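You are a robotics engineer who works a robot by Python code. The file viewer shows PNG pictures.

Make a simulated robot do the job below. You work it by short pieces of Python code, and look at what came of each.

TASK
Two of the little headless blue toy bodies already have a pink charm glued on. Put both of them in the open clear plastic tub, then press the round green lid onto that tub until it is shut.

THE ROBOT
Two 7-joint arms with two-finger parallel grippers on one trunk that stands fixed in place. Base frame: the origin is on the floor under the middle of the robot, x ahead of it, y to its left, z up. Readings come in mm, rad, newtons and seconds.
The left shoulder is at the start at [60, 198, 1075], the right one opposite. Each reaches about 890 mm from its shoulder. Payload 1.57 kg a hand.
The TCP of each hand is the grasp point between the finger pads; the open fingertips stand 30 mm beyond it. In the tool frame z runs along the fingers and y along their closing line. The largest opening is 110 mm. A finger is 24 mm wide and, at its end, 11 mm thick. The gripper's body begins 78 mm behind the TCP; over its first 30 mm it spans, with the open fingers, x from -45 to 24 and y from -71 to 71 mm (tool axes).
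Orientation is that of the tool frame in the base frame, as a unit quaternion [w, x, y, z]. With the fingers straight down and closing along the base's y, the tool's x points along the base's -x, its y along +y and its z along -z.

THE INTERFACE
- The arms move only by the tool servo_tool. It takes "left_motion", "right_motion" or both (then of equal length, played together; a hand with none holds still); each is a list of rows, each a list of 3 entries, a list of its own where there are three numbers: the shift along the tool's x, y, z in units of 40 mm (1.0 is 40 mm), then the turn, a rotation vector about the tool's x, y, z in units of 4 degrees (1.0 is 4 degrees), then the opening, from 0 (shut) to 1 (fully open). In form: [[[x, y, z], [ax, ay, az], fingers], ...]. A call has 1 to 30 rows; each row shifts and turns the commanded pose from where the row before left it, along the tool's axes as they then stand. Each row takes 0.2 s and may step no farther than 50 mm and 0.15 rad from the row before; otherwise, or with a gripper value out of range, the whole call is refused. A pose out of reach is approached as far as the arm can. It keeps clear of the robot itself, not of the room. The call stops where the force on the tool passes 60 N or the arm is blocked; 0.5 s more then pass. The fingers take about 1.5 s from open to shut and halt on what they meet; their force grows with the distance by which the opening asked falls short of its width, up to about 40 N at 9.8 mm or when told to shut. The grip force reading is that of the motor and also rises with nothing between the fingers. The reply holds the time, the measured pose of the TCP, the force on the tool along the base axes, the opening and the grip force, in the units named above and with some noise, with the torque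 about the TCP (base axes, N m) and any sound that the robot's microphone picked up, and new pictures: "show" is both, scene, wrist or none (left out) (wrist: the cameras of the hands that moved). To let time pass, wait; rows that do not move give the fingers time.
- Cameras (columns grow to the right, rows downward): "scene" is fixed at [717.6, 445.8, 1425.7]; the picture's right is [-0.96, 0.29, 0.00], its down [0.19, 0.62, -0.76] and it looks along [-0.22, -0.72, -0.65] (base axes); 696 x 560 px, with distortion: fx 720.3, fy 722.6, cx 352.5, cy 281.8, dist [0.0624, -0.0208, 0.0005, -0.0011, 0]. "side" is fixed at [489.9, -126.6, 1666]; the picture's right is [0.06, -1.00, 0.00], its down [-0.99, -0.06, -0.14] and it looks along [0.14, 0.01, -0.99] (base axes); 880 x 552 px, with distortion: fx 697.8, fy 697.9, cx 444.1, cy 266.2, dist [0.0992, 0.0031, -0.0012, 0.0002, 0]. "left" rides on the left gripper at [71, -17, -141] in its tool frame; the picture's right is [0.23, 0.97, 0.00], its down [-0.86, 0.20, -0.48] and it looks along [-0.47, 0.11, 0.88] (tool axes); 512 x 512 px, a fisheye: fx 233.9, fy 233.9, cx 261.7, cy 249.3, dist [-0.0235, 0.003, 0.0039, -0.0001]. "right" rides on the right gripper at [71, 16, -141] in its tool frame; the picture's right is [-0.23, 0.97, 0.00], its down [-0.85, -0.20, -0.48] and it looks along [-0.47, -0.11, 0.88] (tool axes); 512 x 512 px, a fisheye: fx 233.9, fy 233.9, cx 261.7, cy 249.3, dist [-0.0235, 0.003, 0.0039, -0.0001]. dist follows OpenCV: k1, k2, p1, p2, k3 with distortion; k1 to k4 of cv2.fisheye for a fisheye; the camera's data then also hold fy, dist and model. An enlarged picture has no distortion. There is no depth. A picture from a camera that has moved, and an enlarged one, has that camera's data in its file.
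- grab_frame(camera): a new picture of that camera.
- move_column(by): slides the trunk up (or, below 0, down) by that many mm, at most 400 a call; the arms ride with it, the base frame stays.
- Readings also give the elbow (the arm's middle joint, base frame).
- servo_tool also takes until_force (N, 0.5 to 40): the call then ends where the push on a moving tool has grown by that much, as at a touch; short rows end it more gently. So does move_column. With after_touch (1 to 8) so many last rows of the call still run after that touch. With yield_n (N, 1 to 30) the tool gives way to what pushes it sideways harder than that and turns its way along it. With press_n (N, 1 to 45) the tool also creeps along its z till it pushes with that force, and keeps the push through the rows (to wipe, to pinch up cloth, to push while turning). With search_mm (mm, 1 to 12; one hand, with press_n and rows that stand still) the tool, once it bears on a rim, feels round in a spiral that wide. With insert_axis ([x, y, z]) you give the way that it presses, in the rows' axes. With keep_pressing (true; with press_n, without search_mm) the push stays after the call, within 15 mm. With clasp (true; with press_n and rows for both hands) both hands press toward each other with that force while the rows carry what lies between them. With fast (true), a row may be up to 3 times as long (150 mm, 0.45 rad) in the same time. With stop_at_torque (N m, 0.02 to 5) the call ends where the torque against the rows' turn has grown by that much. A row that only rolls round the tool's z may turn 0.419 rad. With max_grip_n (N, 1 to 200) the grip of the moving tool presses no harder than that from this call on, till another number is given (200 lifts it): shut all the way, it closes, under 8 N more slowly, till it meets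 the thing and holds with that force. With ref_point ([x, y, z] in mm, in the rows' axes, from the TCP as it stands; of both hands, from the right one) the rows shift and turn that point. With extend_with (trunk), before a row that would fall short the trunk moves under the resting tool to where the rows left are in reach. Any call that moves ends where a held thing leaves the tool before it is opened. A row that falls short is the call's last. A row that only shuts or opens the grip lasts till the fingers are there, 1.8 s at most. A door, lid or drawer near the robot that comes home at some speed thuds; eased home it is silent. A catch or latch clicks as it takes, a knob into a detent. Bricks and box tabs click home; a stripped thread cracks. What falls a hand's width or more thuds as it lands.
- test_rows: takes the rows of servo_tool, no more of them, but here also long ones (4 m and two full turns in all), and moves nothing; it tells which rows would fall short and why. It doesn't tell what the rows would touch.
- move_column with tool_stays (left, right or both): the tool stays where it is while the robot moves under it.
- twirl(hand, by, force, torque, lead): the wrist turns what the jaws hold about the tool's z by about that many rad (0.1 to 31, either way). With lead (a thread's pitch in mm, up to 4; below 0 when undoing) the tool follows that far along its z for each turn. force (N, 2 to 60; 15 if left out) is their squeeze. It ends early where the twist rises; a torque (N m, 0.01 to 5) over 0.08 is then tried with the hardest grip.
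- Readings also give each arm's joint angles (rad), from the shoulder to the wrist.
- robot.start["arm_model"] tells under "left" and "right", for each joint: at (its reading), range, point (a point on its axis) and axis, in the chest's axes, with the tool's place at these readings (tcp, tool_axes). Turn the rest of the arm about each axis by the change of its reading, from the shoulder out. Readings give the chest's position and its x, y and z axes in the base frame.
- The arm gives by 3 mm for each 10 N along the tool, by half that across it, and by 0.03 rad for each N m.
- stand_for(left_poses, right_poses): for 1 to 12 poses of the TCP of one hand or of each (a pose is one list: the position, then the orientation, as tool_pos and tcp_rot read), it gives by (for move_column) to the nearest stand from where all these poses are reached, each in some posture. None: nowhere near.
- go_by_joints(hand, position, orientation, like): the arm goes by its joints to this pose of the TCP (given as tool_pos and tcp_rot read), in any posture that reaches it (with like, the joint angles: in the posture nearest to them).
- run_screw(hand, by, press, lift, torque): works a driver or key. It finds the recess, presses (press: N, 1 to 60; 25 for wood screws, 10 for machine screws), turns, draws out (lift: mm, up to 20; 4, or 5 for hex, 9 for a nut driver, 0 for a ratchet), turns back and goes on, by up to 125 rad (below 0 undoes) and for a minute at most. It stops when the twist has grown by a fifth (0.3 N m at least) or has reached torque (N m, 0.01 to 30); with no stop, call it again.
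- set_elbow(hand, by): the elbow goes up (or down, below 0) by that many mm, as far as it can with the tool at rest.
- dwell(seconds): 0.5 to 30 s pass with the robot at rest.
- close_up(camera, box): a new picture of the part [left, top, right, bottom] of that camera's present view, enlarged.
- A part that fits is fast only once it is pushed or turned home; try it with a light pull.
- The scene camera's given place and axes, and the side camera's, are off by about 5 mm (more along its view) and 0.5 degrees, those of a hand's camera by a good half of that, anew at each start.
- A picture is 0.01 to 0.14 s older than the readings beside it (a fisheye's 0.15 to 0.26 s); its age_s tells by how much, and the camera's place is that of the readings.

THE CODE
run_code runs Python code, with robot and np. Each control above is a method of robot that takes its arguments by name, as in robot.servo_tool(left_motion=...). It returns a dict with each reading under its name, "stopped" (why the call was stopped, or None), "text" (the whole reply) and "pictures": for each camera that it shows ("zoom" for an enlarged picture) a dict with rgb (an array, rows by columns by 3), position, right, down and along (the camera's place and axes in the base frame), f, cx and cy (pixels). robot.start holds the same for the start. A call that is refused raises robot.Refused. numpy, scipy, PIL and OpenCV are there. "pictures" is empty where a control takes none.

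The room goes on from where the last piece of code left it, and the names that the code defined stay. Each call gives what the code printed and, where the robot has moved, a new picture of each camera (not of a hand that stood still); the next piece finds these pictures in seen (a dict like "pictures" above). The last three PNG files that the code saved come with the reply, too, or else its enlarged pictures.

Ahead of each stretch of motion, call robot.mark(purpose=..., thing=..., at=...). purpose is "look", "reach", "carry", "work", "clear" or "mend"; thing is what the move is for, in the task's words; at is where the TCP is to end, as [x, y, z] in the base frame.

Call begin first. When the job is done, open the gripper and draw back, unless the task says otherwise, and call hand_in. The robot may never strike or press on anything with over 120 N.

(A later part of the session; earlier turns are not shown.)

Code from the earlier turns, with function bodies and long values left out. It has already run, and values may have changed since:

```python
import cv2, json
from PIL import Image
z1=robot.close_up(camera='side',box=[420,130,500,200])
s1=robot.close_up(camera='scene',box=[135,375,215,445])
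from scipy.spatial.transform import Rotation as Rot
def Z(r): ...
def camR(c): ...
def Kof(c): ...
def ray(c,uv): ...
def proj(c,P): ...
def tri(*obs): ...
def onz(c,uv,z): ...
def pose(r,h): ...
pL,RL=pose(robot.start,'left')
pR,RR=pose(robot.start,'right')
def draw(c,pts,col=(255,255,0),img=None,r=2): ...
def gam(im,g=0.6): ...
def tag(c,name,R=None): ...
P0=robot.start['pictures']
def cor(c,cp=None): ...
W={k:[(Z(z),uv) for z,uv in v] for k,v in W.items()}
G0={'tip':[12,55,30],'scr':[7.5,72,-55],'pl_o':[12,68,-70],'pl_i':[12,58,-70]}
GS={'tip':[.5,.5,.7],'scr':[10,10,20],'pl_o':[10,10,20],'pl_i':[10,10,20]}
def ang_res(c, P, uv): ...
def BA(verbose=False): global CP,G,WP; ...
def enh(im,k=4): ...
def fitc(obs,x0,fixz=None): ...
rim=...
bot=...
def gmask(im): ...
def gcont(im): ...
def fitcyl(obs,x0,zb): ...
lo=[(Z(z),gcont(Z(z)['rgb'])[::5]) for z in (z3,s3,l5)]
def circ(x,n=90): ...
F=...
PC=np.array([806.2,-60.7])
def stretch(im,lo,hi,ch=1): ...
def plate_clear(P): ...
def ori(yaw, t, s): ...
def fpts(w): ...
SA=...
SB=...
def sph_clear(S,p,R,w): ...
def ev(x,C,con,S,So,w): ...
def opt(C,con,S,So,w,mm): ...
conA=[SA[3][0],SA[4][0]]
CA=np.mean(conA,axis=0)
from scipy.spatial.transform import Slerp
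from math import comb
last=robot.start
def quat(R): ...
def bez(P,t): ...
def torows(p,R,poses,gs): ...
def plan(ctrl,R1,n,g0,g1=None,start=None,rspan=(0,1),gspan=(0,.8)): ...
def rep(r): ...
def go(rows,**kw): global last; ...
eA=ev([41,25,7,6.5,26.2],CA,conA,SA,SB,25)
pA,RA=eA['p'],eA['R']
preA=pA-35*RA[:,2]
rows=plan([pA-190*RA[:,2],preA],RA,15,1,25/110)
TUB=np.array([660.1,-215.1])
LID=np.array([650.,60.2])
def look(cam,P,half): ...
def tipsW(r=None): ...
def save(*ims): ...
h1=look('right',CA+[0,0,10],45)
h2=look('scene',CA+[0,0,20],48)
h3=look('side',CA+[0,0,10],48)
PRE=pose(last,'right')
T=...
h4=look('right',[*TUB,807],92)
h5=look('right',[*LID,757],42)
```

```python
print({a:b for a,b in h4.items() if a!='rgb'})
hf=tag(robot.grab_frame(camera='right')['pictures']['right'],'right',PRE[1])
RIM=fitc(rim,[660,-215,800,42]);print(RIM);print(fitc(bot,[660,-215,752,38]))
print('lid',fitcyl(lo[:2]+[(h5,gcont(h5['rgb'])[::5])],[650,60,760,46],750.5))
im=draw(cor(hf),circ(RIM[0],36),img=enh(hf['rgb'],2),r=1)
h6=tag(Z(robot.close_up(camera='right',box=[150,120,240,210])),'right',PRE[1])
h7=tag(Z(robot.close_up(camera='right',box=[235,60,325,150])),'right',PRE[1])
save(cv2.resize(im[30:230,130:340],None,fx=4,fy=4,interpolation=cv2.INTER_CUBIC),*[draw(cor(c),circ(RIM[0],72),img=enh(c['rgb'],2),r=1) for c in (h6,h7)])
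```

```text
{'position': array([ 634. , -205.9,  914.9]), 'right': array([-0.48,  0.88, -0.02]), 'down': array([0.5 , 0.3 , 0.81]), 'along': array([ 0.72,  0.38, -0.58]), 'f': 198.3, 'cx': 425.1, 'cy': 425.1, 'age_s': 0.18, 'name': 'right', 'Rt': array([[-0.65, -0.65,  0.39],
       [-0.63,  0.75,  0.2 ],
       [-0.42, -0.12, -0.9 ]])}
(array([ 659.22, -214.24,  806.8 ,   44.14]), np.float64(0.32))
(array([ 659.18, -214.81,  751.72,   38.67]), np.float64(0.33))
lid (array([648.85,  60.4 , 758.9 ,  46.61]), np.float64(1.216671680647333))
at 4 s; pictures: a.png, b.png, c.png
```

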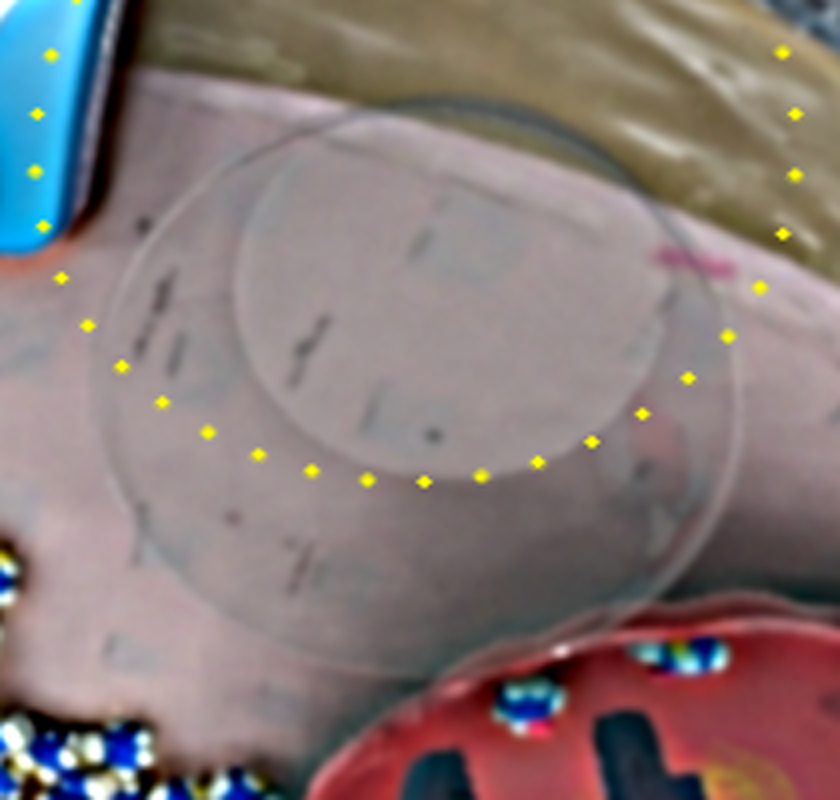

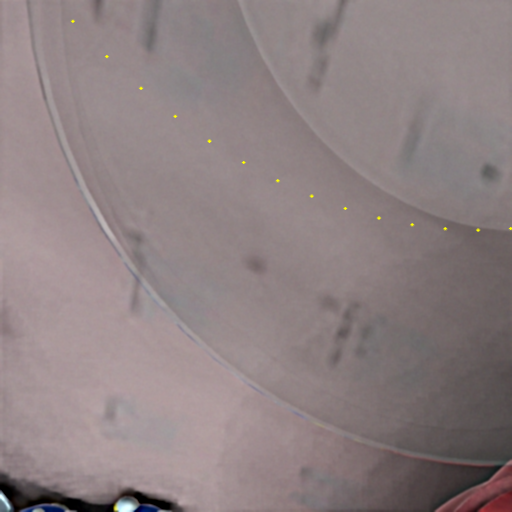

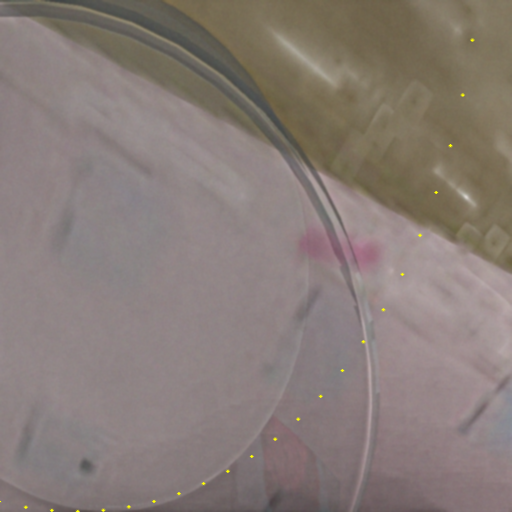

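```python
print(last['text'])
for p,R in plan.poses: print(p,p+30*R[:,2])
t3=tag(Z(robot.close_up(camera='scene',box=[160,290,280,400])),'scene')
t4=tag(Z(robot.close_up(camera='side',box=[440,150,580,280])),'side')
l6=tag(Z(robot.close_up(camera='left',box=[70,200,170,300])),'left',RL)
rim2=[(h6,[(30,20),(62,150),(105,235),(180,328),(300,416),(450,460)]),(h7,[(378,400),(362,500),(360,280),(30,2)])]
print(fitc(rim2,[690,-200,807,44],fixz=807.5))
print(fitc([(h6,[(243,5),(290,105),(380,187),(490,228)]),(h7,[(308,280),(275,410),(150,500)])],[690,-200,807,44],fixz=751.7))
save(enh(t3['rgb'],2),enh(t4['rgb'],2),enh(l6['rgb'],2))
```

```text
clock: 4.0
left_tool_pos: [460.2, 44.6, 1035.9]
left_tcp_rot: [-0.001, 0.0, 1.0, 0.001]
left_wrist_force: [0.2, 0.3, 0.6]
left_moment: [-0.01, -0.02, 0.01]
left_opening: 109.9
left_finger_force: 0.0
left_joint angles: [-0.798, 0.386, -0.37, 1.726, -0.192, 1.213, 0.524]
left_elbow: [172.0, 202.5, 1360.6]
right_tool_pos: [744.4, -146.9, 821.5]
right_tcp_rot: [0.224, -0.352, 0.909, 0.021]
right_wrist_force: [-0.3, -0.6, -0.5]
right_moment: [0.01, -0.01, -0.02]
right_opening: 25.2
right_finger_force: 0.1
right_joint angles: [0.115, 1.073, 0.194, 1.079, -0.475, 0.63, -0.534]
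right_elbow: [346.1, -263.1, 1175.8]
right joints allow a turn about the tool's z of: [4.189, -2.618]
trunk travel left (down, up): [-523.0, 67.0]
chest position: [1.8, -1.4, 1075.2]
chest axes: [[1.0, 0.0, -0.0022], [0.0, 1.0, 0.0004], [0.0022, -0.0004, 1.0]]
[ 470.11 -282.44  996.98] [ 470.21 -282.37  966.98]
[ 480.78 -277.26  995.04] [ 481.32 -277.14  965.05]
[ 497.99 -268.89  991.57] [ 499.25 -268.68  961.6 ]
[ 520.89 -257.75  986.21] [ 523.1  -257.37  956.29]
[ 548.33 -244.41  978.52] [ 551.68 -243.75  948.71]
[ 578.84 -229.55  968.02] [ 583.45 -228.5   938.4 ]
[ 610.74 -214.01  954.33] [ 616.65 -212.45  924.96]
[ 642.15 -198.7   937.27] [ 649.33 -196.51  908.23]
[ 671.14 -184.54  917.15] [ 679.5  -181.66  888.49]
[ 696.04 -172.36  894.96] [ 705.43 -168.75  866.7 ]
[ 715.75 -162.69  872.44] [ 725.99 -158.39  844.58]
[ 730.01 -155.68  851.85] [ 740.92 -150.76  824.34]
[ 739.29 -151.11  835.39] [ 750.67 -145.7   808.16]
[ 744.41 -148.58  824.82] [ 756.06 -142.86  797.77]
[ 746.03 -147.77  821.17] [ 757.77 -141.96  794.19]
(array([ 691.46, -197.25,  807.5 ,   43.43]), np.float64(0.13))
(array([ 691.93, -196.97,  751.7 ,   38.84]), np.float64(0.55))
at 4 s; pictures: a.png, b.png, c.png
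```

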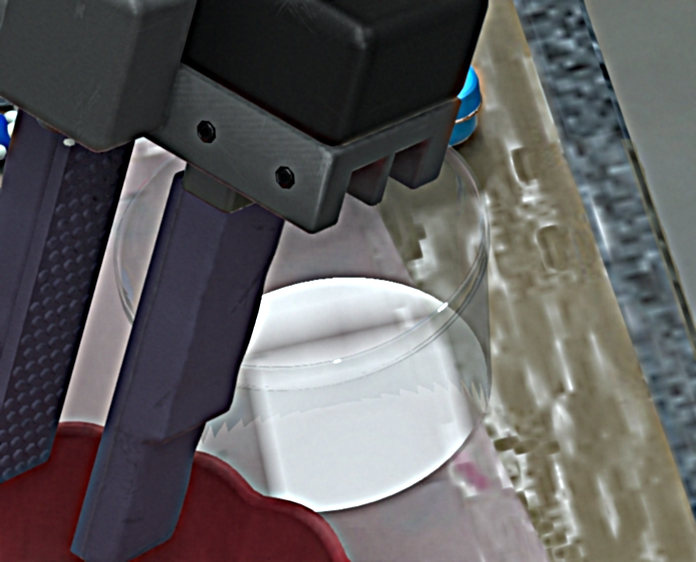

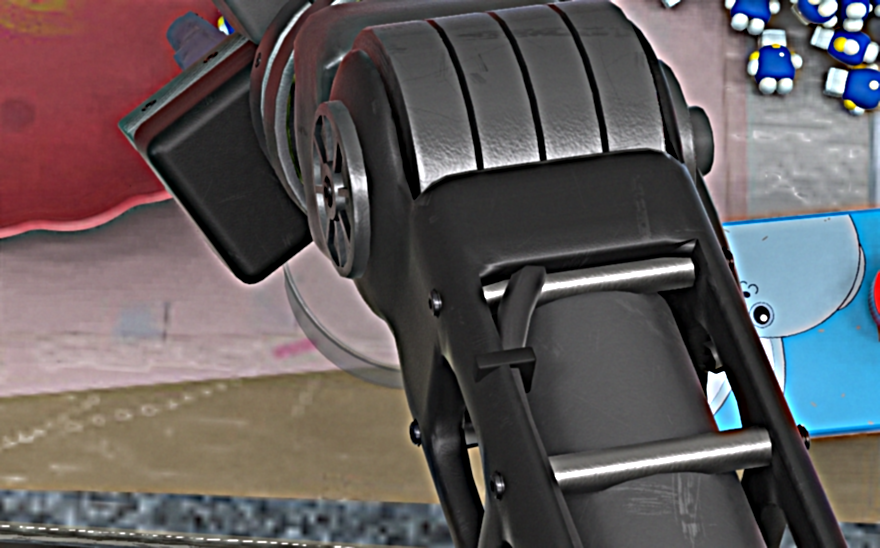

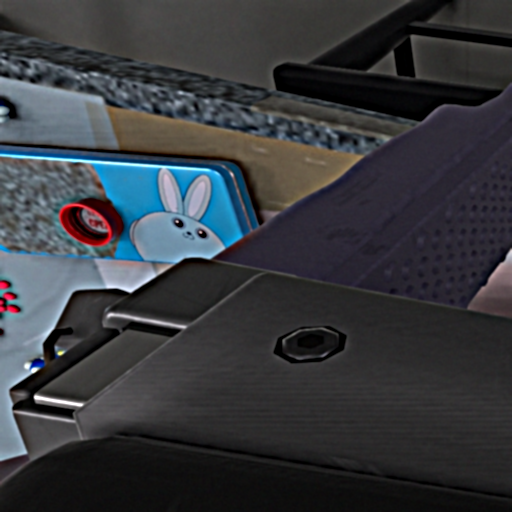

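```python
sh=np.array([-1.25,.73,.25])
SA=[(np.array(c)+sh,r) for c,r in SA];SB=[(np.array(c)+sh,r) for c,r in SB];PC=PC+sh[:2]
conA=[SA[3][0],SA[4][0]];CA=np.mean(conA,axis=0);pA=pA+sh
TUB=np.array([691.6,-197.1]);LID=np.array([648.85,60.4])
robot.mark(purpose='reach',thing='first blue toy body with a pink charm',at=[float(v) for v in pA])
go(plan([pA],RA,7,25/110),until_force=2.5)
p,R=pose(last,'right');print(pA,(np.array(conA)-p)@R)
h1=look('right',CA+[0,0,5],45);h2=look('scene',CA+[0,0,10],48)
save(*[draw(cor(c),[s[0] for s in SA+SB],img=draw(cor(c),tipsW(),img=gam(c['rgb'],.8)),col=(0,255,0)) for c in (h1,h2)])
```

```text
stopped None t 6.0
{'right_tool_pos': [759.9, -140.7, 789.4], 'right_tcp_rot': [0.222, -0.356, 0.908, 0.019], 'right_wrist_force': [0.5, -0.2, 0.8], 'right_moment': [0.04, -0.01, -0.01], 'right_opening': 25.2, 'right_finger_force': 0.0, 'right_joint angles': [0.11, 1.196, 0.194, 0.941, -0.476, 0.644, -0.564], 'right_elbow': [355.9, -252.0, 1142.5], "right joints allow a turn about the tool's z of": [4.189, -2.618], 'trunk travel left (down, up)': [-523.0, 67.0], 'chest position': [1.9, -1.3, 1075.2]}
[ 758.48 -140.26  789.94] [[ 6.62 -5.3  24.5 ]
 [ 7.07  7.73 26.02]]
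at 6 s; pictures: scene, right, side, a.png, b.png
```

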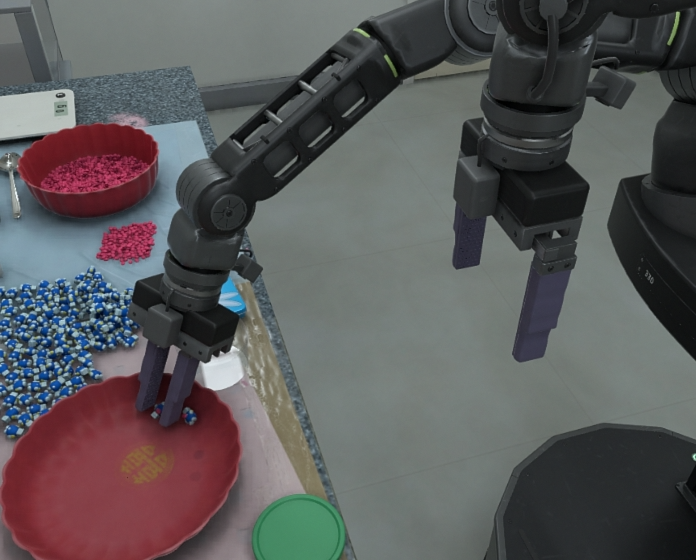

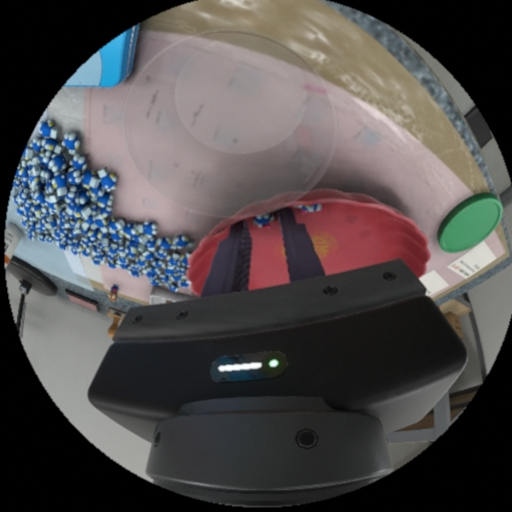

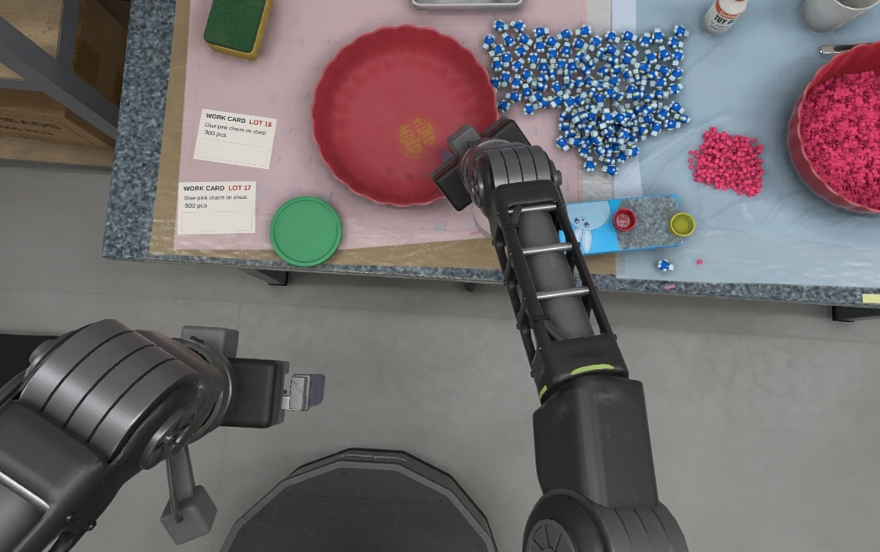

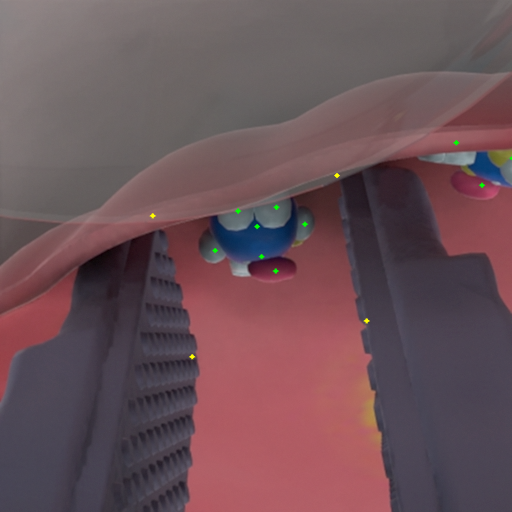

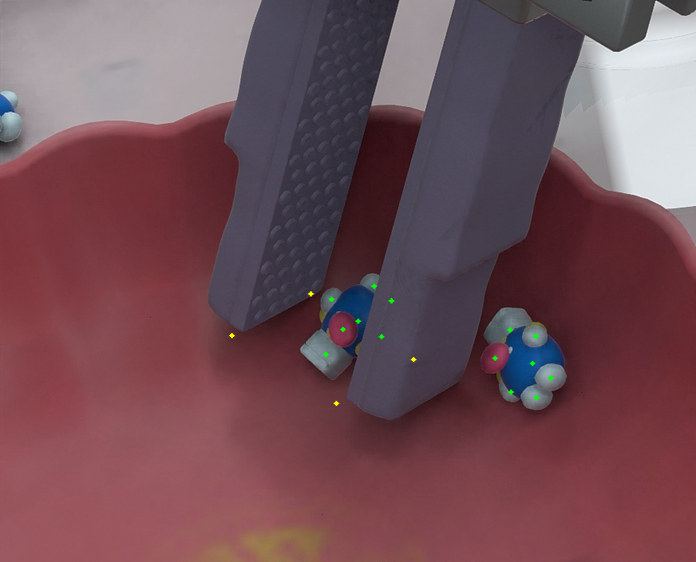

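```python
CT_R=RR.T@camR(P0['right']);CT_p=RR.T@(P0['right']['position']-pR)
def now():
    c=robot.grab_frame(camera='right')['pictures']['right']
    R=camR(c)@CT_R.T;return c['position']-R@CT_p,R
print(now()[0],now()[0],quat(now()[1]))
robot.mark(purpose='reach',thing='first blue toy body with a pink charm',at=[float(v) for v in pA])
go([[[0,0,0],[0,0,0],0]],max_grip_n=12)
print(now()[0])
h1=look('right',CA+[0,0,5],45);h2=look('scene',CA+[0,0,10],48)
hf=tag(robot.grab_frame(camera='right')['pictures']['right'],'right',RA)
im=draw(cor(hf),circ([*TUB,807.5,44],24),img=enh(hf['rgb'],2),r=1)
save(*[draw(cor(c),[s[0] for s in SA+SB],img=draw(cor(c),tipsW(),img=gam(c['rgb'],.8)),col=(0,255,0)) for c in (h1,h2)],cv2.resize(im[10:240,110:360],None,fx=3,fy=3,interpolation=cv2.INTER_CUBIC))
```

```text
[ 759.93 -139.64  790.08] [ 759.93 -139.64  790.08] [np.float64(0.22092795816447536), np.float64(-0.35688149117947093), np.float64(0.9074501035270621), np.float64(0.01899337156793128)]
stopped None t 7.4
{'right_tool_pos': [760.0, -140.7, 789.7], 'right_tcp_rot': [0.223, -0.356, 0.907, 0.017], 'right_wrist_force': [-0.5, 0.6, -0.2], 'right_mean force': [-0.18, 0.11, -0.08], 'right_moment': [0.02, -0.01, -0.04], 'right_opening': 17.0, 'right_finger_force': 11.4, 'right_joint angles': [0.108, 1.192, 0.192, 0.946, -0.478, 0.639, -0.56], 'right_elbow': [355.9, -252.0, 1142.5], "right joints allow a turn about the tool's z of": [4.189, -2.618], 'trunk travel left (down, up)': [-523.0, 67.0], 'chest position': [1.8, -1.3, 1075.2]}
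[ 759.58 -140.07  789.55]
at 7 s; pictures: scene, right, side, a.png, b.png, c.png
```

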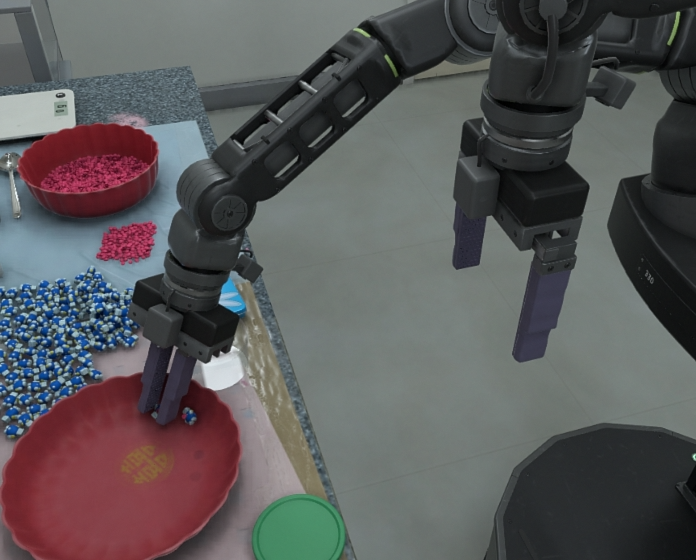

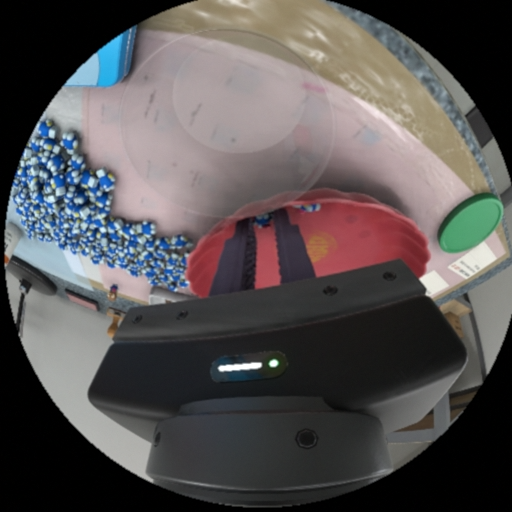

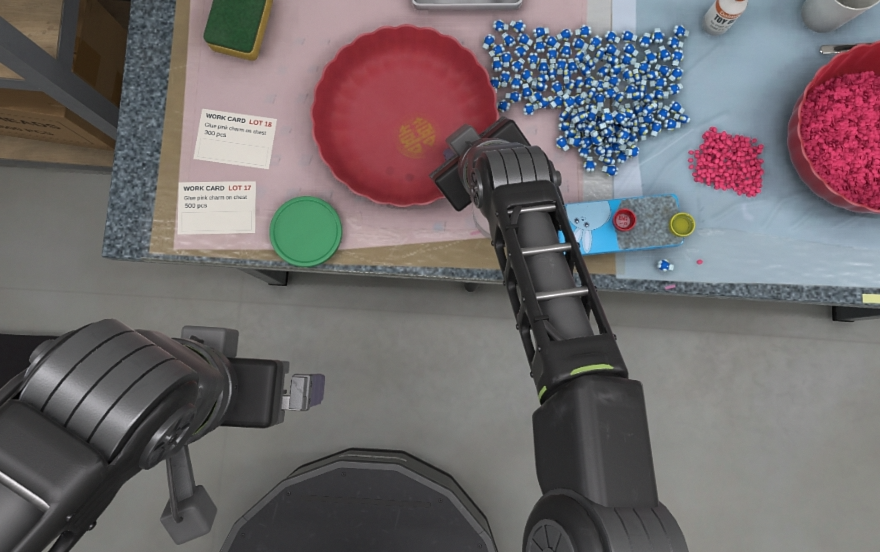

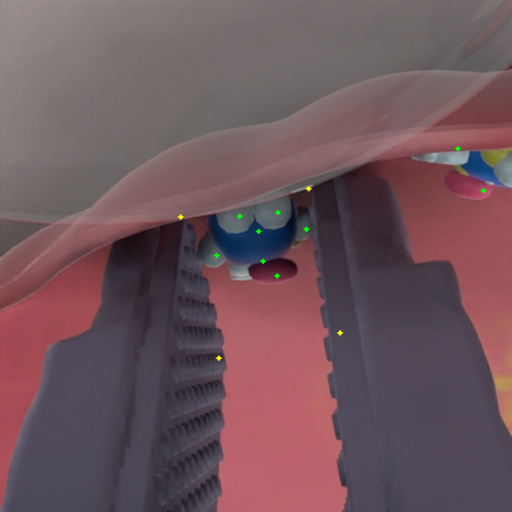

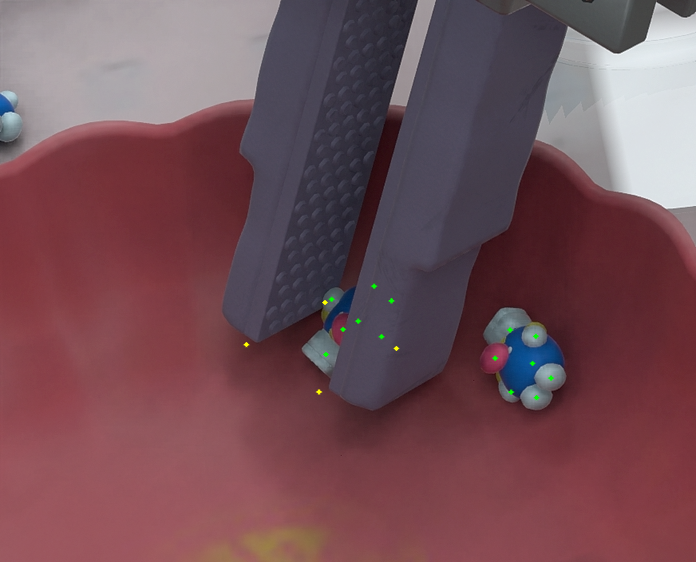

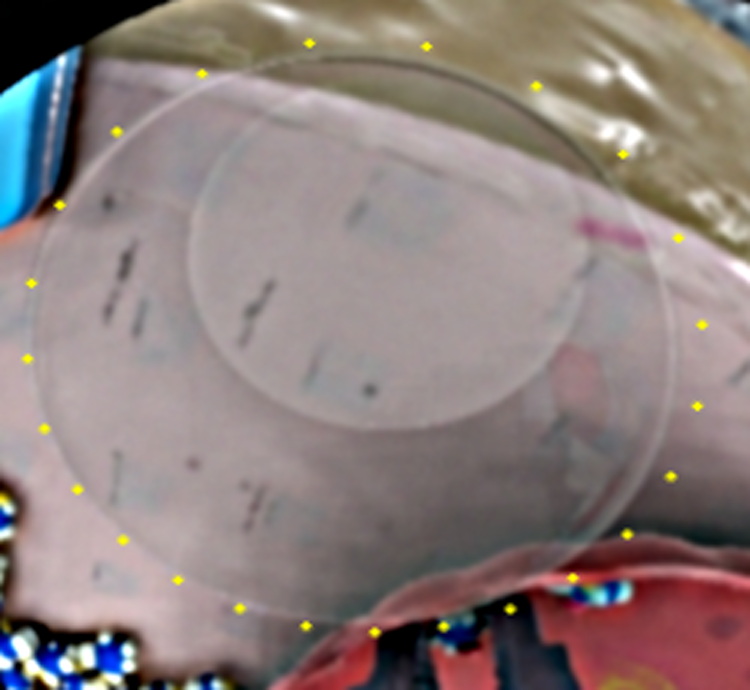

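```python
def tub_clear(P):
    r=np.linalg.norm(P[:,:2]-TUB,axis=1);z=np.clip(P[:,2],750,807.5)
    rw=39+(z-750)/57.5*4.5
    return np.hypot(r-rw,P[:,2]-z)-.7
def check(poses,w,held=None,start=None):
    p0,R0_=pose(last,'right') if start is None else start
    pts=fpts(w) if held is None else np.r_[fpts(w),held];o=[]
    for p1,R1 in poses:
        a=[]
        for t in (.25,.5,.75,1):
            Q=(1-t)*(p0+pts@R0_.T)+t*(p1+pts@R1.T);m=np.linalg.norm(Q[:,:2]-PC,axis=1)<123
            a.append((tub_clear(Q).min(),plate_clear(Q[m]).min() if m.any() else 99))
        o.append(np.min(a,axis=0));p0,R0_=p1,R1
    print(np.array(o).T.round(0))
p,R=pose(last,'right')
heldA=np.array([[x,y,z] for x in(-6,17) for y in(-6,6) for z in(20,36)])
RtA=ori(33,5,0);v=np.array([np.cos(np.radians(33)),np.sin(np.radians(33)),0])
ptA=np.array([*TUB,764])-11*v-RtA@[6.8,0,25.3]
up=np.array([0,0,1.])
rows=plan([p+70*up,p+105*up,ptA+105*up,ptA+105*up,ptA+70*up,ptA],RtA,16,0,rspan=(.1,.7))
check(plan.poses,17,heldA);check(plan.poses[-1:],28,start=plan.poses[-1])
print(ptA,robot.test_rows(right_motion=rows)['text'])
```

```text
[[21. 24. 26. 31. 32. 28. 26. 31. 41. 32. 20. 16. 11. 11. 10. 10.]
 [-6. -3.  4. 13. 17. 23. 37. 56. 99. 99. 99. 99. 99. 99. 99. 99.]]
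[[ 5.]
 [99.]]
[ 686.21 -200.6   789.8 ] every row is in reach
at 7 s; pictures: scene, side
```

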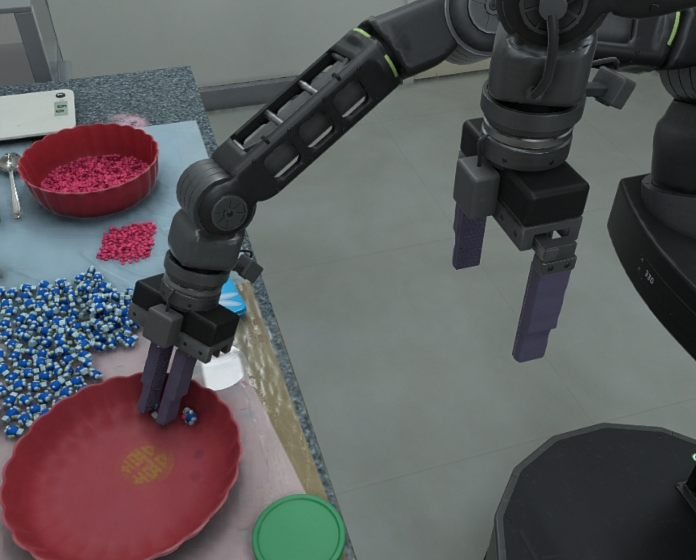

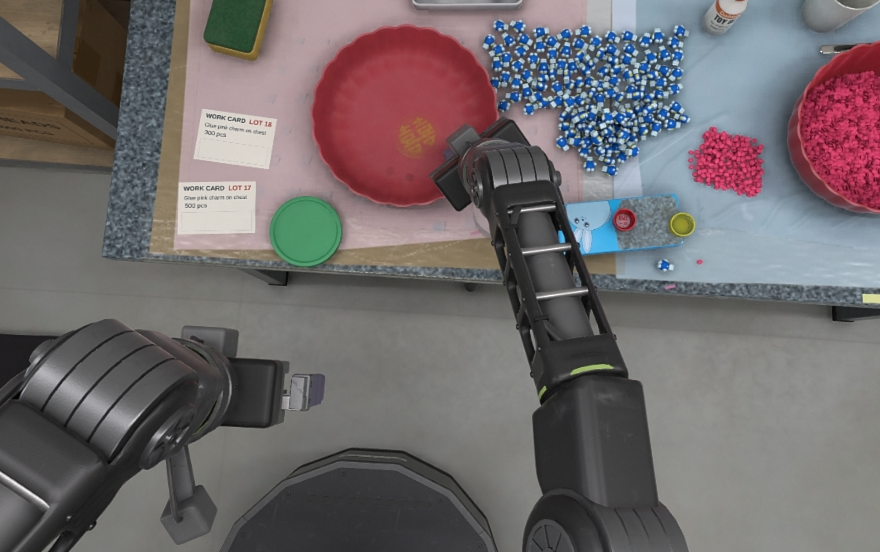

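```python
robot.mark(purpose='carry',thing='first blue toy body with a pink charm',at=[float(x) for x in ptA])
ovA=ptA+62*up
rows=plan([p+70*up,p+100*up,ptA+110*up,ovA],RtA,12,0,rspan=(.1,.95))
check(plan.poses,17,heldA)
go(rows)
h1=look('right',pose(last,'right')[0]+RtA@[7,0,25],45);h2=look('scene',[*TUB,795],70)
save(gam(h1['rgb'],.8),draw(cor(h2),np.r_[circ([*TUB,807.5,44],36),circ([*TUB,751.7,38.8],36),tipsW()],img=gam(h2['rgb'],.8),r=1))
```

```text
[[22. 25. 27. 33. 32. 28. 29. 36. 39. 31. 24. 23.]
 [-6. -2.  7. 16. 19. 32. 53. 64. 99. 99. 99. 99.]]
stopped None t 10.1
{'right_tool_pos': [684.9, -202.5, 853.7], 'right_tcp_rot': [0.041, -0.285, 0.958, 0.012], 'right_wrist_force': [-0.6, -0.6, 0.2], 'right_moment': [-0.01, -0.02, 0.01], 'right_opening': 17.0, 'right_finger_force': 11.8, 'right_joint angles': [0.061, 1.038, 0.106, 0.942, -0.438, 1.121, -0.417], 'right_elbow': [340.9, -253.9, 1188.1], "right joints allow a turn about the tool's z of": [3.84, -2.793], 'trunk travel left (down, up)': [-523.0, 67.0], 'chest position': [1.8, -1.4, 1075.2]}
at 10 s; pictures: scene, right, side, a.png, b.png
```

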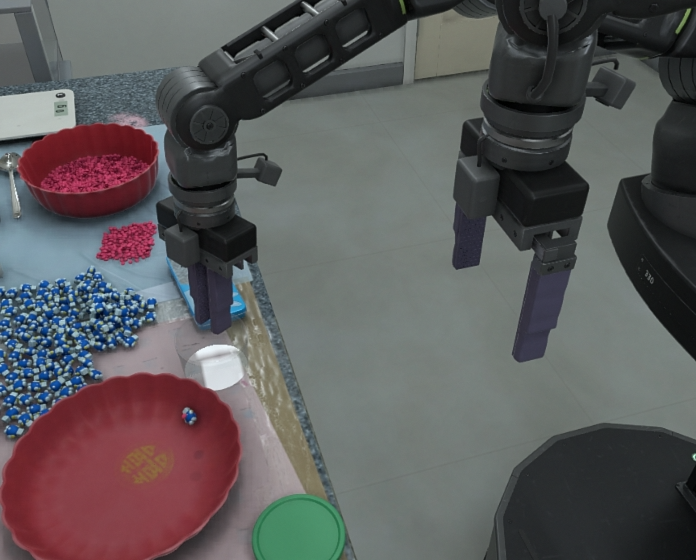

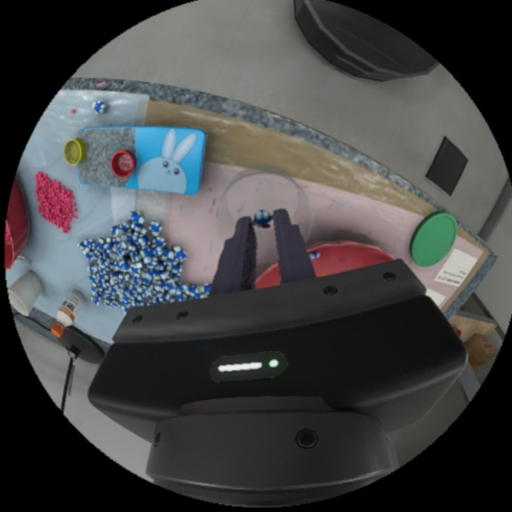

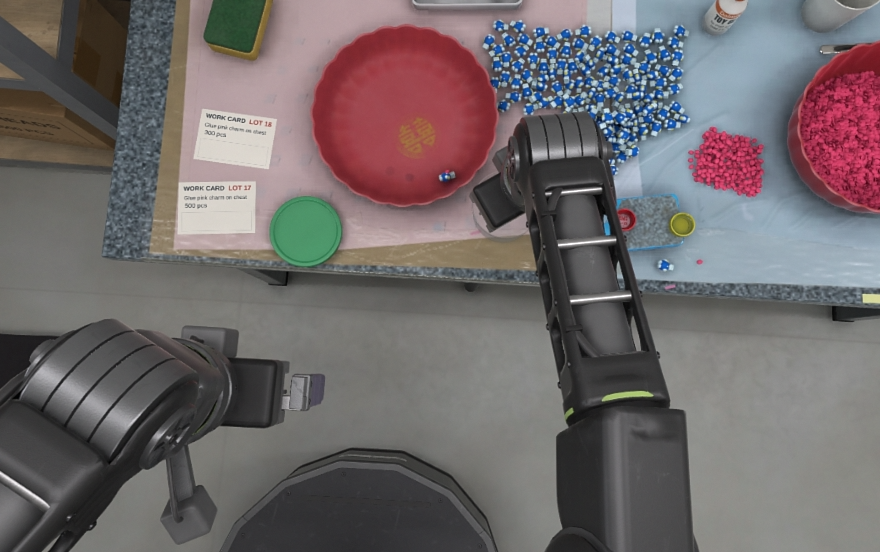

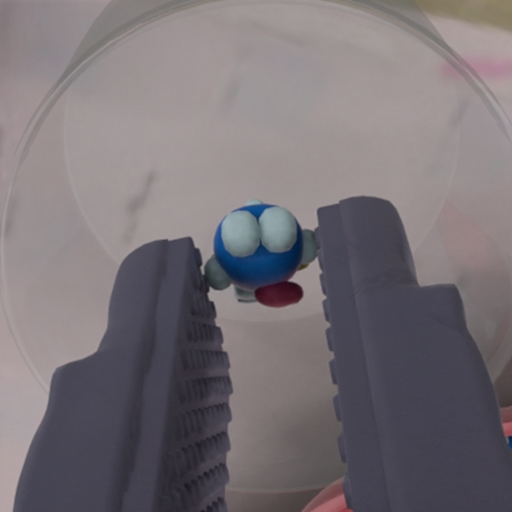

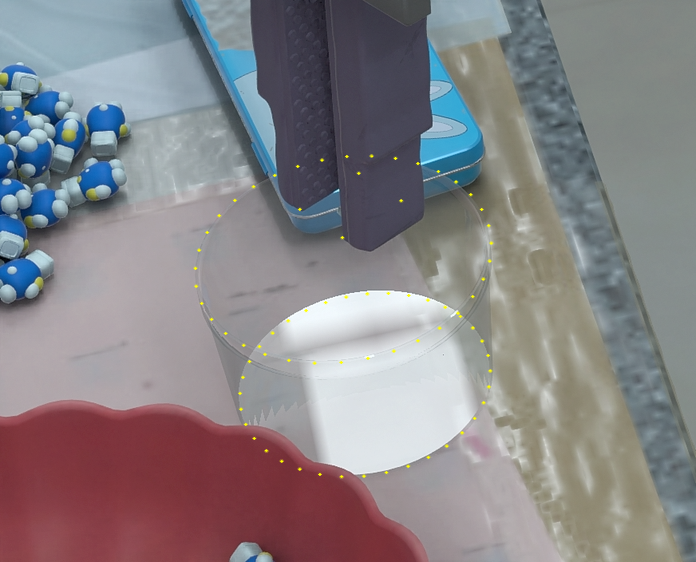

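```python
CB=SB[0][0]
b1=look('side',CB,46);b2=look('scene',CB,46)
ptA=ptA+[1,.5,-.5]
robot.mark(purpose='carry',thing='first blue toy body with a pink charm',at=[float(x) for x in ptA])
go(plan([ptA],RtA,7,0))
if last['stopped'] is None:
    robot.mark(purpose='clear',thing='first blue toy body with a pink charm',at=[float(x) for x in ptA])
    go([[[0,0,0],[0,0,0],29/110]])
h1=look('right',pose(last,'right')[0]+RtA@[7,0,25],60)
save(gam(h1['rgb'],.8),*[draw(cor(c),[s[0] for s in SB],col=(0,255,0),r=1) for c in (b1,b2)])
```

```text
stopped None t 11.7
{'right_tool_pos': [688.2, -198.3, 792.7], 'right_tcp_rot': [0.041, -0.281, 0.959, 0.013], 'right_wrist_force': [-0.6, -0.7, 6.8], 'right_moment': [-0.03, 0.03, -0.02], 'right_opening': 17.0, 'right_finger_force': 11.8, 'right_joint angles': [0.08, 1.155, 0.089, 0.906, -0.443, 1.035, -0.412], 'right_elbow': [352.9, -252.6, 1155.9], "right joints allow a turn about the tool's z of": [3.84, -2.793], 'trunk travel left (down, up)': [-523.0, 67.0], 'chest position': [1.4, -0.8, 1075.4]}
stopped None t 12.9
{'right_tool_pos': [688.5, -198.1, 792.7], 'right_tcp_rot': [0.039, -0.281, 0.959, 0.013], 'right_wrist_force': [-0.2, 0.2, 0.4], 'right_mean force': [-0.09, 0.01, 0.39], 'right_moment': [-0.01, 0.03, 0.0], 'right_opening': 28.9, 'right_finger_force': 0.1, 'right_joint angles': [0.08, 1.155, 0.089, 0.902, -0.443, 1.04, -0.414], 'right_elbow': [352.9, -252.6, 1155.9], "right joints allow a turn about the tool's z of": [3.84, -2.793], 'trunk travel left (down, up)': [-523.0, 67.0], 'chest position': [2.4, -1.1, 1074.8]}
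at 13 s; pictures: scene, right, side, a.png, b.png, c.png
```

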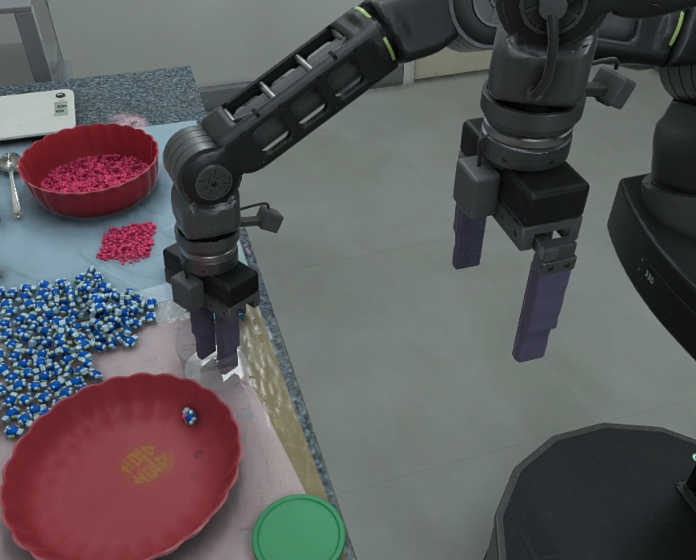

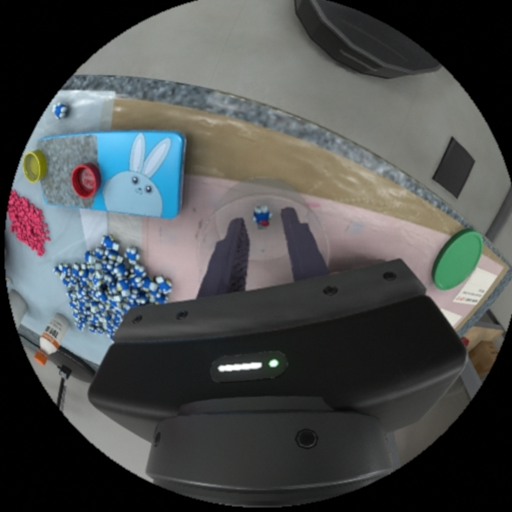

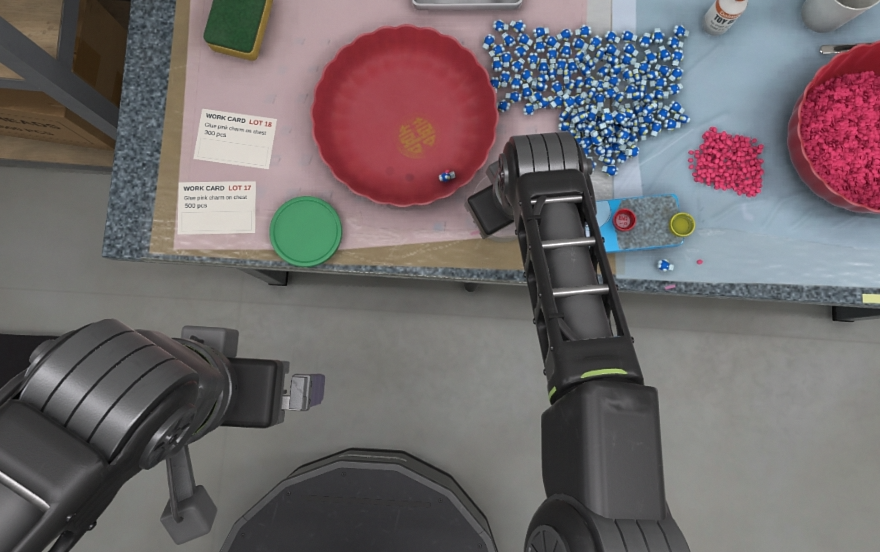

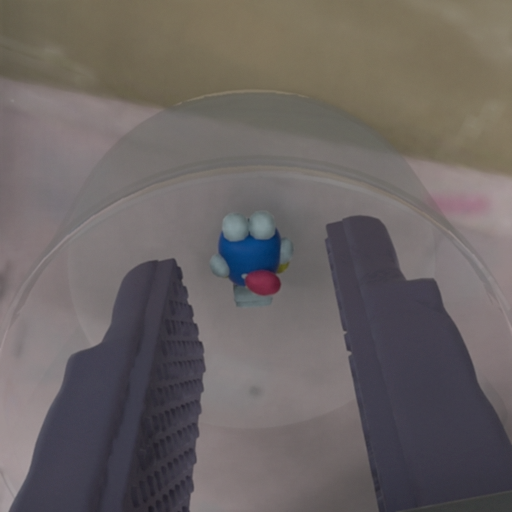

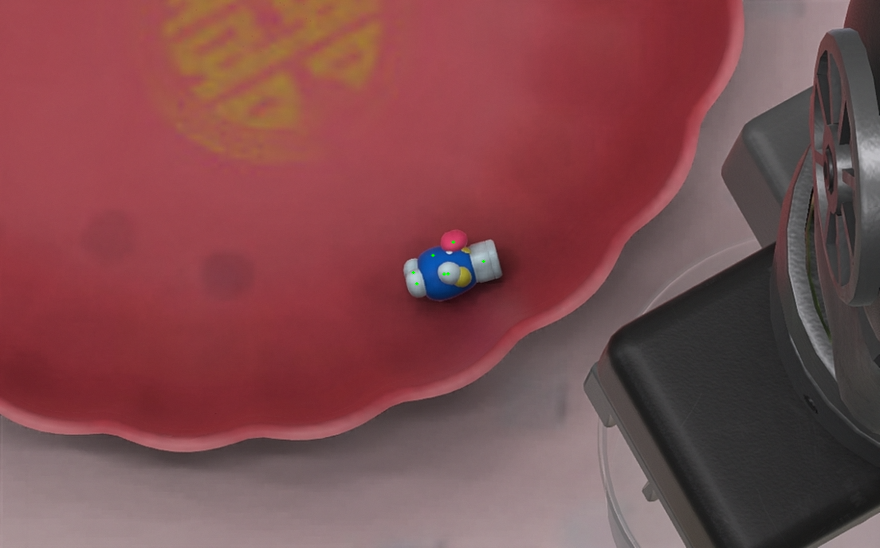

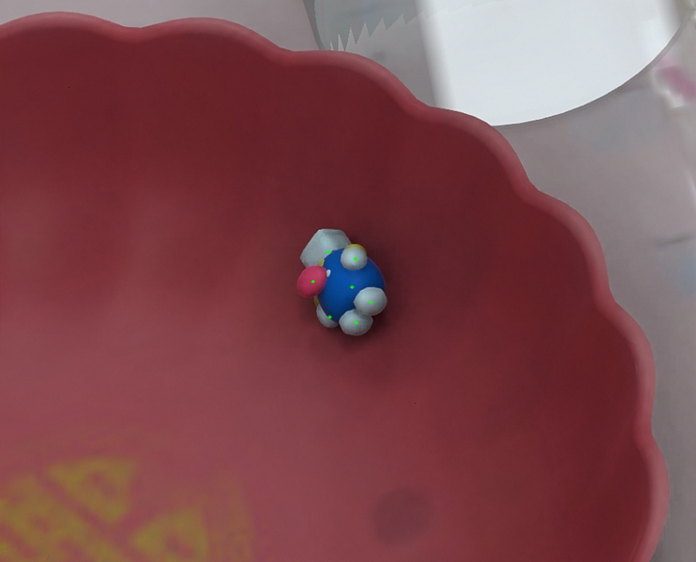

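```python
conB=[np.array([731.2,-110.4,762.5])+sh,np.array([737.9,-131,764.1])+sh];CB=np.mean(conB,axis=0)
for x in ([22,16,10,7,27],[22,22,10,7,27],[22,16,14,7,27],[25,20,12,7.5,27],[20,20,12,7.5,27]):
    e=ev(x,CB,conB,SB,None,29);print(x,{k:np.round(v,1) for k,v in e.items() if k!='R'})
eB=ev([22,20,12,7.3,26.5],CB,conB,SB,None,29);pB,RB=eB['p'],eB['R']
print((np.array([s[0] for s in SB])-pB)@RB)
preB=pB-25*RB[:,2]+[2,1,0]
p,R=pose(last,'right')
rows=plan([p+70*up,p+110*up,preB+75*up+[-4,-2,0],preB+40*up+[-4,-2,0],preB],RB,14,29/110,rspan=(.35,.95))
check(plan.poses,29);check([(pB,RB)],29,start=plan.poses[-1])
print(robot.test_rows(right_motion=rows)['text'])
```

```text
[22, 16, 10, 7, 27] {'p': array([ 730.8, -115.7,  791. ]), 'plate': np.float64(-0.7), 'mar': np.float64(2.2), 'mis': np.float64(7.0), 'reach': np.float64(603.5), 'other': np.int64(9), 'own': np.float64(2.2)}
[22, 22, 10, 7, 27] {'p': array([ 728.1, -116.9,  790.8]), 'plate': np.float64(-0.7), 'mar': np.float64(2.3), 'mis': np.float64(7.0), 'reach': np.float64(578.5), 'other': np.int64(9), 'own': np.float64(2.2)}
[22, 16, 14, 7, 27] {'p': array([ 730.1, -114. ,  790.6]), 'plate': np.float64(-1.9), 'mar': np.float64(1.4), 'mis': np.float64(10.5), 'reach': np.float64(600.1), 'other': np.int64(9), 'own': np.float64(2.3)}
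[25, 20, 12, 7.5, 27] {'p': array([ 728.9, -115.6,  790.9]), 'plate': np.float64(-1.4), 'mar': np.float64(1.3), 'mis': np.float64(10.4), 'reach': np.float64(583.7), 'other': np.int64(9), 'own': np.float64(2.2)}
[20, 20, 12, 7.5, 27] {'p': array([ 729.3, -115.3,  790.9]), 'plate': np.float64(-0.9), 'mar': np.float64(1.7), 'mis': np.float64(8.0), 'reach': np.float64(586.5), 'other': np.int64(9), 'own': np.float64(2.2)}
[[ 7.44  1.84 26.92]
 [ 7.04  7.99 24.17]
 [ 4.93  8.36 28.79]
 [ 7.02  0.25 20.2 ]
 [ 3.21  3.3  32.14]
 [ 7.91 -7.28 27.27]
 [ 1.63 -2.52 27.62]]
[[ 6.  6.  7. 11. 13. 19. 31. 37. 29. 23. 21. 20. 18. 17.]
 [99. 99. 99. 99. 99. 99. 99. 57. 42. 28. 18. 11.  8.  8.]]
[[14.]
 [-2.]]
every row is in reach
at 13 s; pictures: scene, side
```

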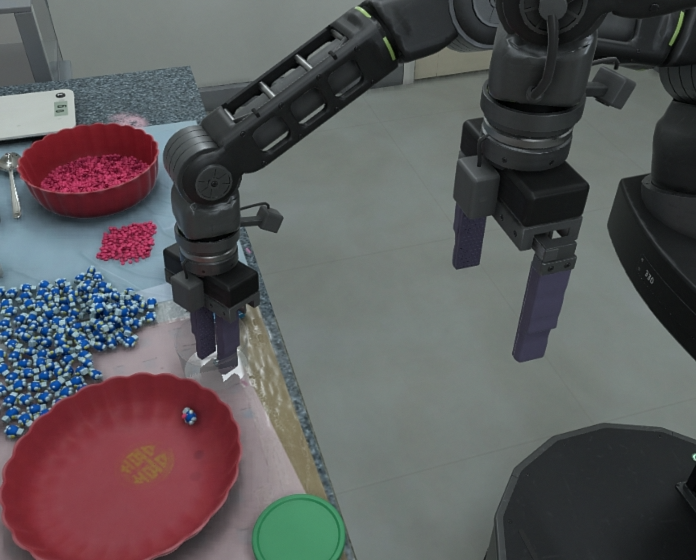

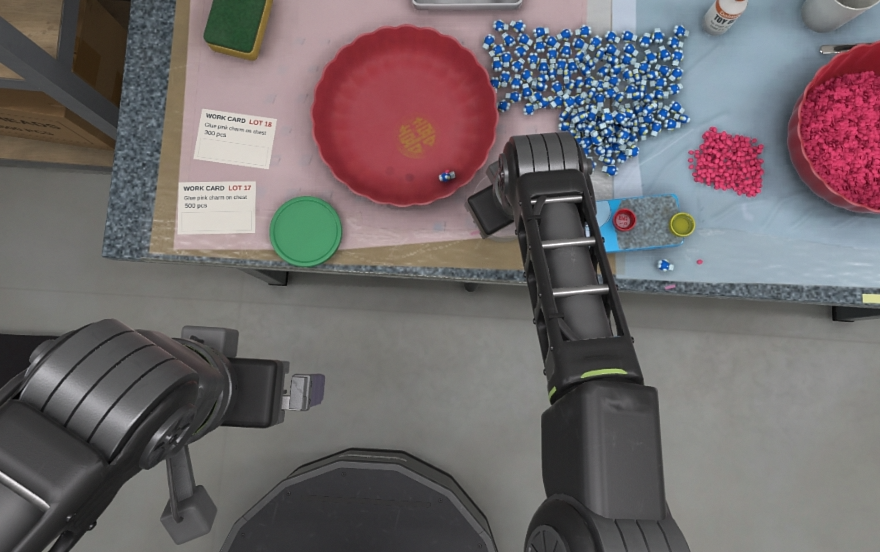

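```python
eB=ev([23,15,8,7,27],CB,conB,SB,None,29);pB,RB=eB['p'],eB['R'];print({k:np.round(v,1) for k,v in eB.items() if k!='R'})
preB=pB-22*RB[:,2]+[2,1,0]
rows=plan([p+70*up,p+110*up,preB+75*up+[-3,-1,0],preB+40*up+[-3,-1,0],preB],RB,14,29/110,rspan=(.35,.95))
check(plan.poses,29)
robot.mark(purpose='reach',thing='second blue toy body with a pink charm',at=[float(x) for x in pB])
go(rows)
print(preB,now()[0])
h1=look('right',CB+[0,0,10],45);h2=look('scene',CB+[0,0,15],48);h3=look('side',CB,46)
save(*[draw(cor(c),[s[0] for s in SB],img=draw(cor(c),tipsW(),img=gam(c['rgb'],.8)),col=(0,255,0)) for c in (h1,h2,h3)])
```

```text
{'p': array([ 731.6, -116.5,  791.2]), 'plate': np.float64(-1.0), 'mar': np.float64(2.4), 'mis': np.float64(6.2), 'reach': np.float64(609.4), 'other': np.int64(9), 'own': np.float64(2.2)}
[[ 6.  6.  7. 11. 13. 19. 31. 36. 28. 23. 22. 21. 19. 18.]
 [99. 99. 99. 99. 99. 99. 99. 55. 42. 29. 18. 11.  9.  8.]]
stopped None t 16.1
{'right_tool_pos': [725.2, -114.4, 808.8], 'right_tcp_rot': [0.146, -0.209, 0.966, -0.043], 'right_wrist_force': [-0.9, 0.7, -0.6], 'right_moment': [0.01, 0.0, -0.01], 'right_opening': 28.9, 'right_finger_force': 0.0, 'right_joint angles': [-0.14, 1.147, -0.035, 1.009, -0.524, 0.782, -0.01], 'right_elbow': [352.7, -192.7, 1179.0], "right joints allow a turn about the tool's z of": [3.491, -3.142], 'trunk travel left (down, up)': [-523.0, 67.0], 'chest position': [2.4, -0.8, 1074.8]}
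[ 727.18 -114.99  812.21] [ 724.58 -115.6   809.27]
at 16 s; pictures: scene, right, side, a.png, b.png, c.png
```

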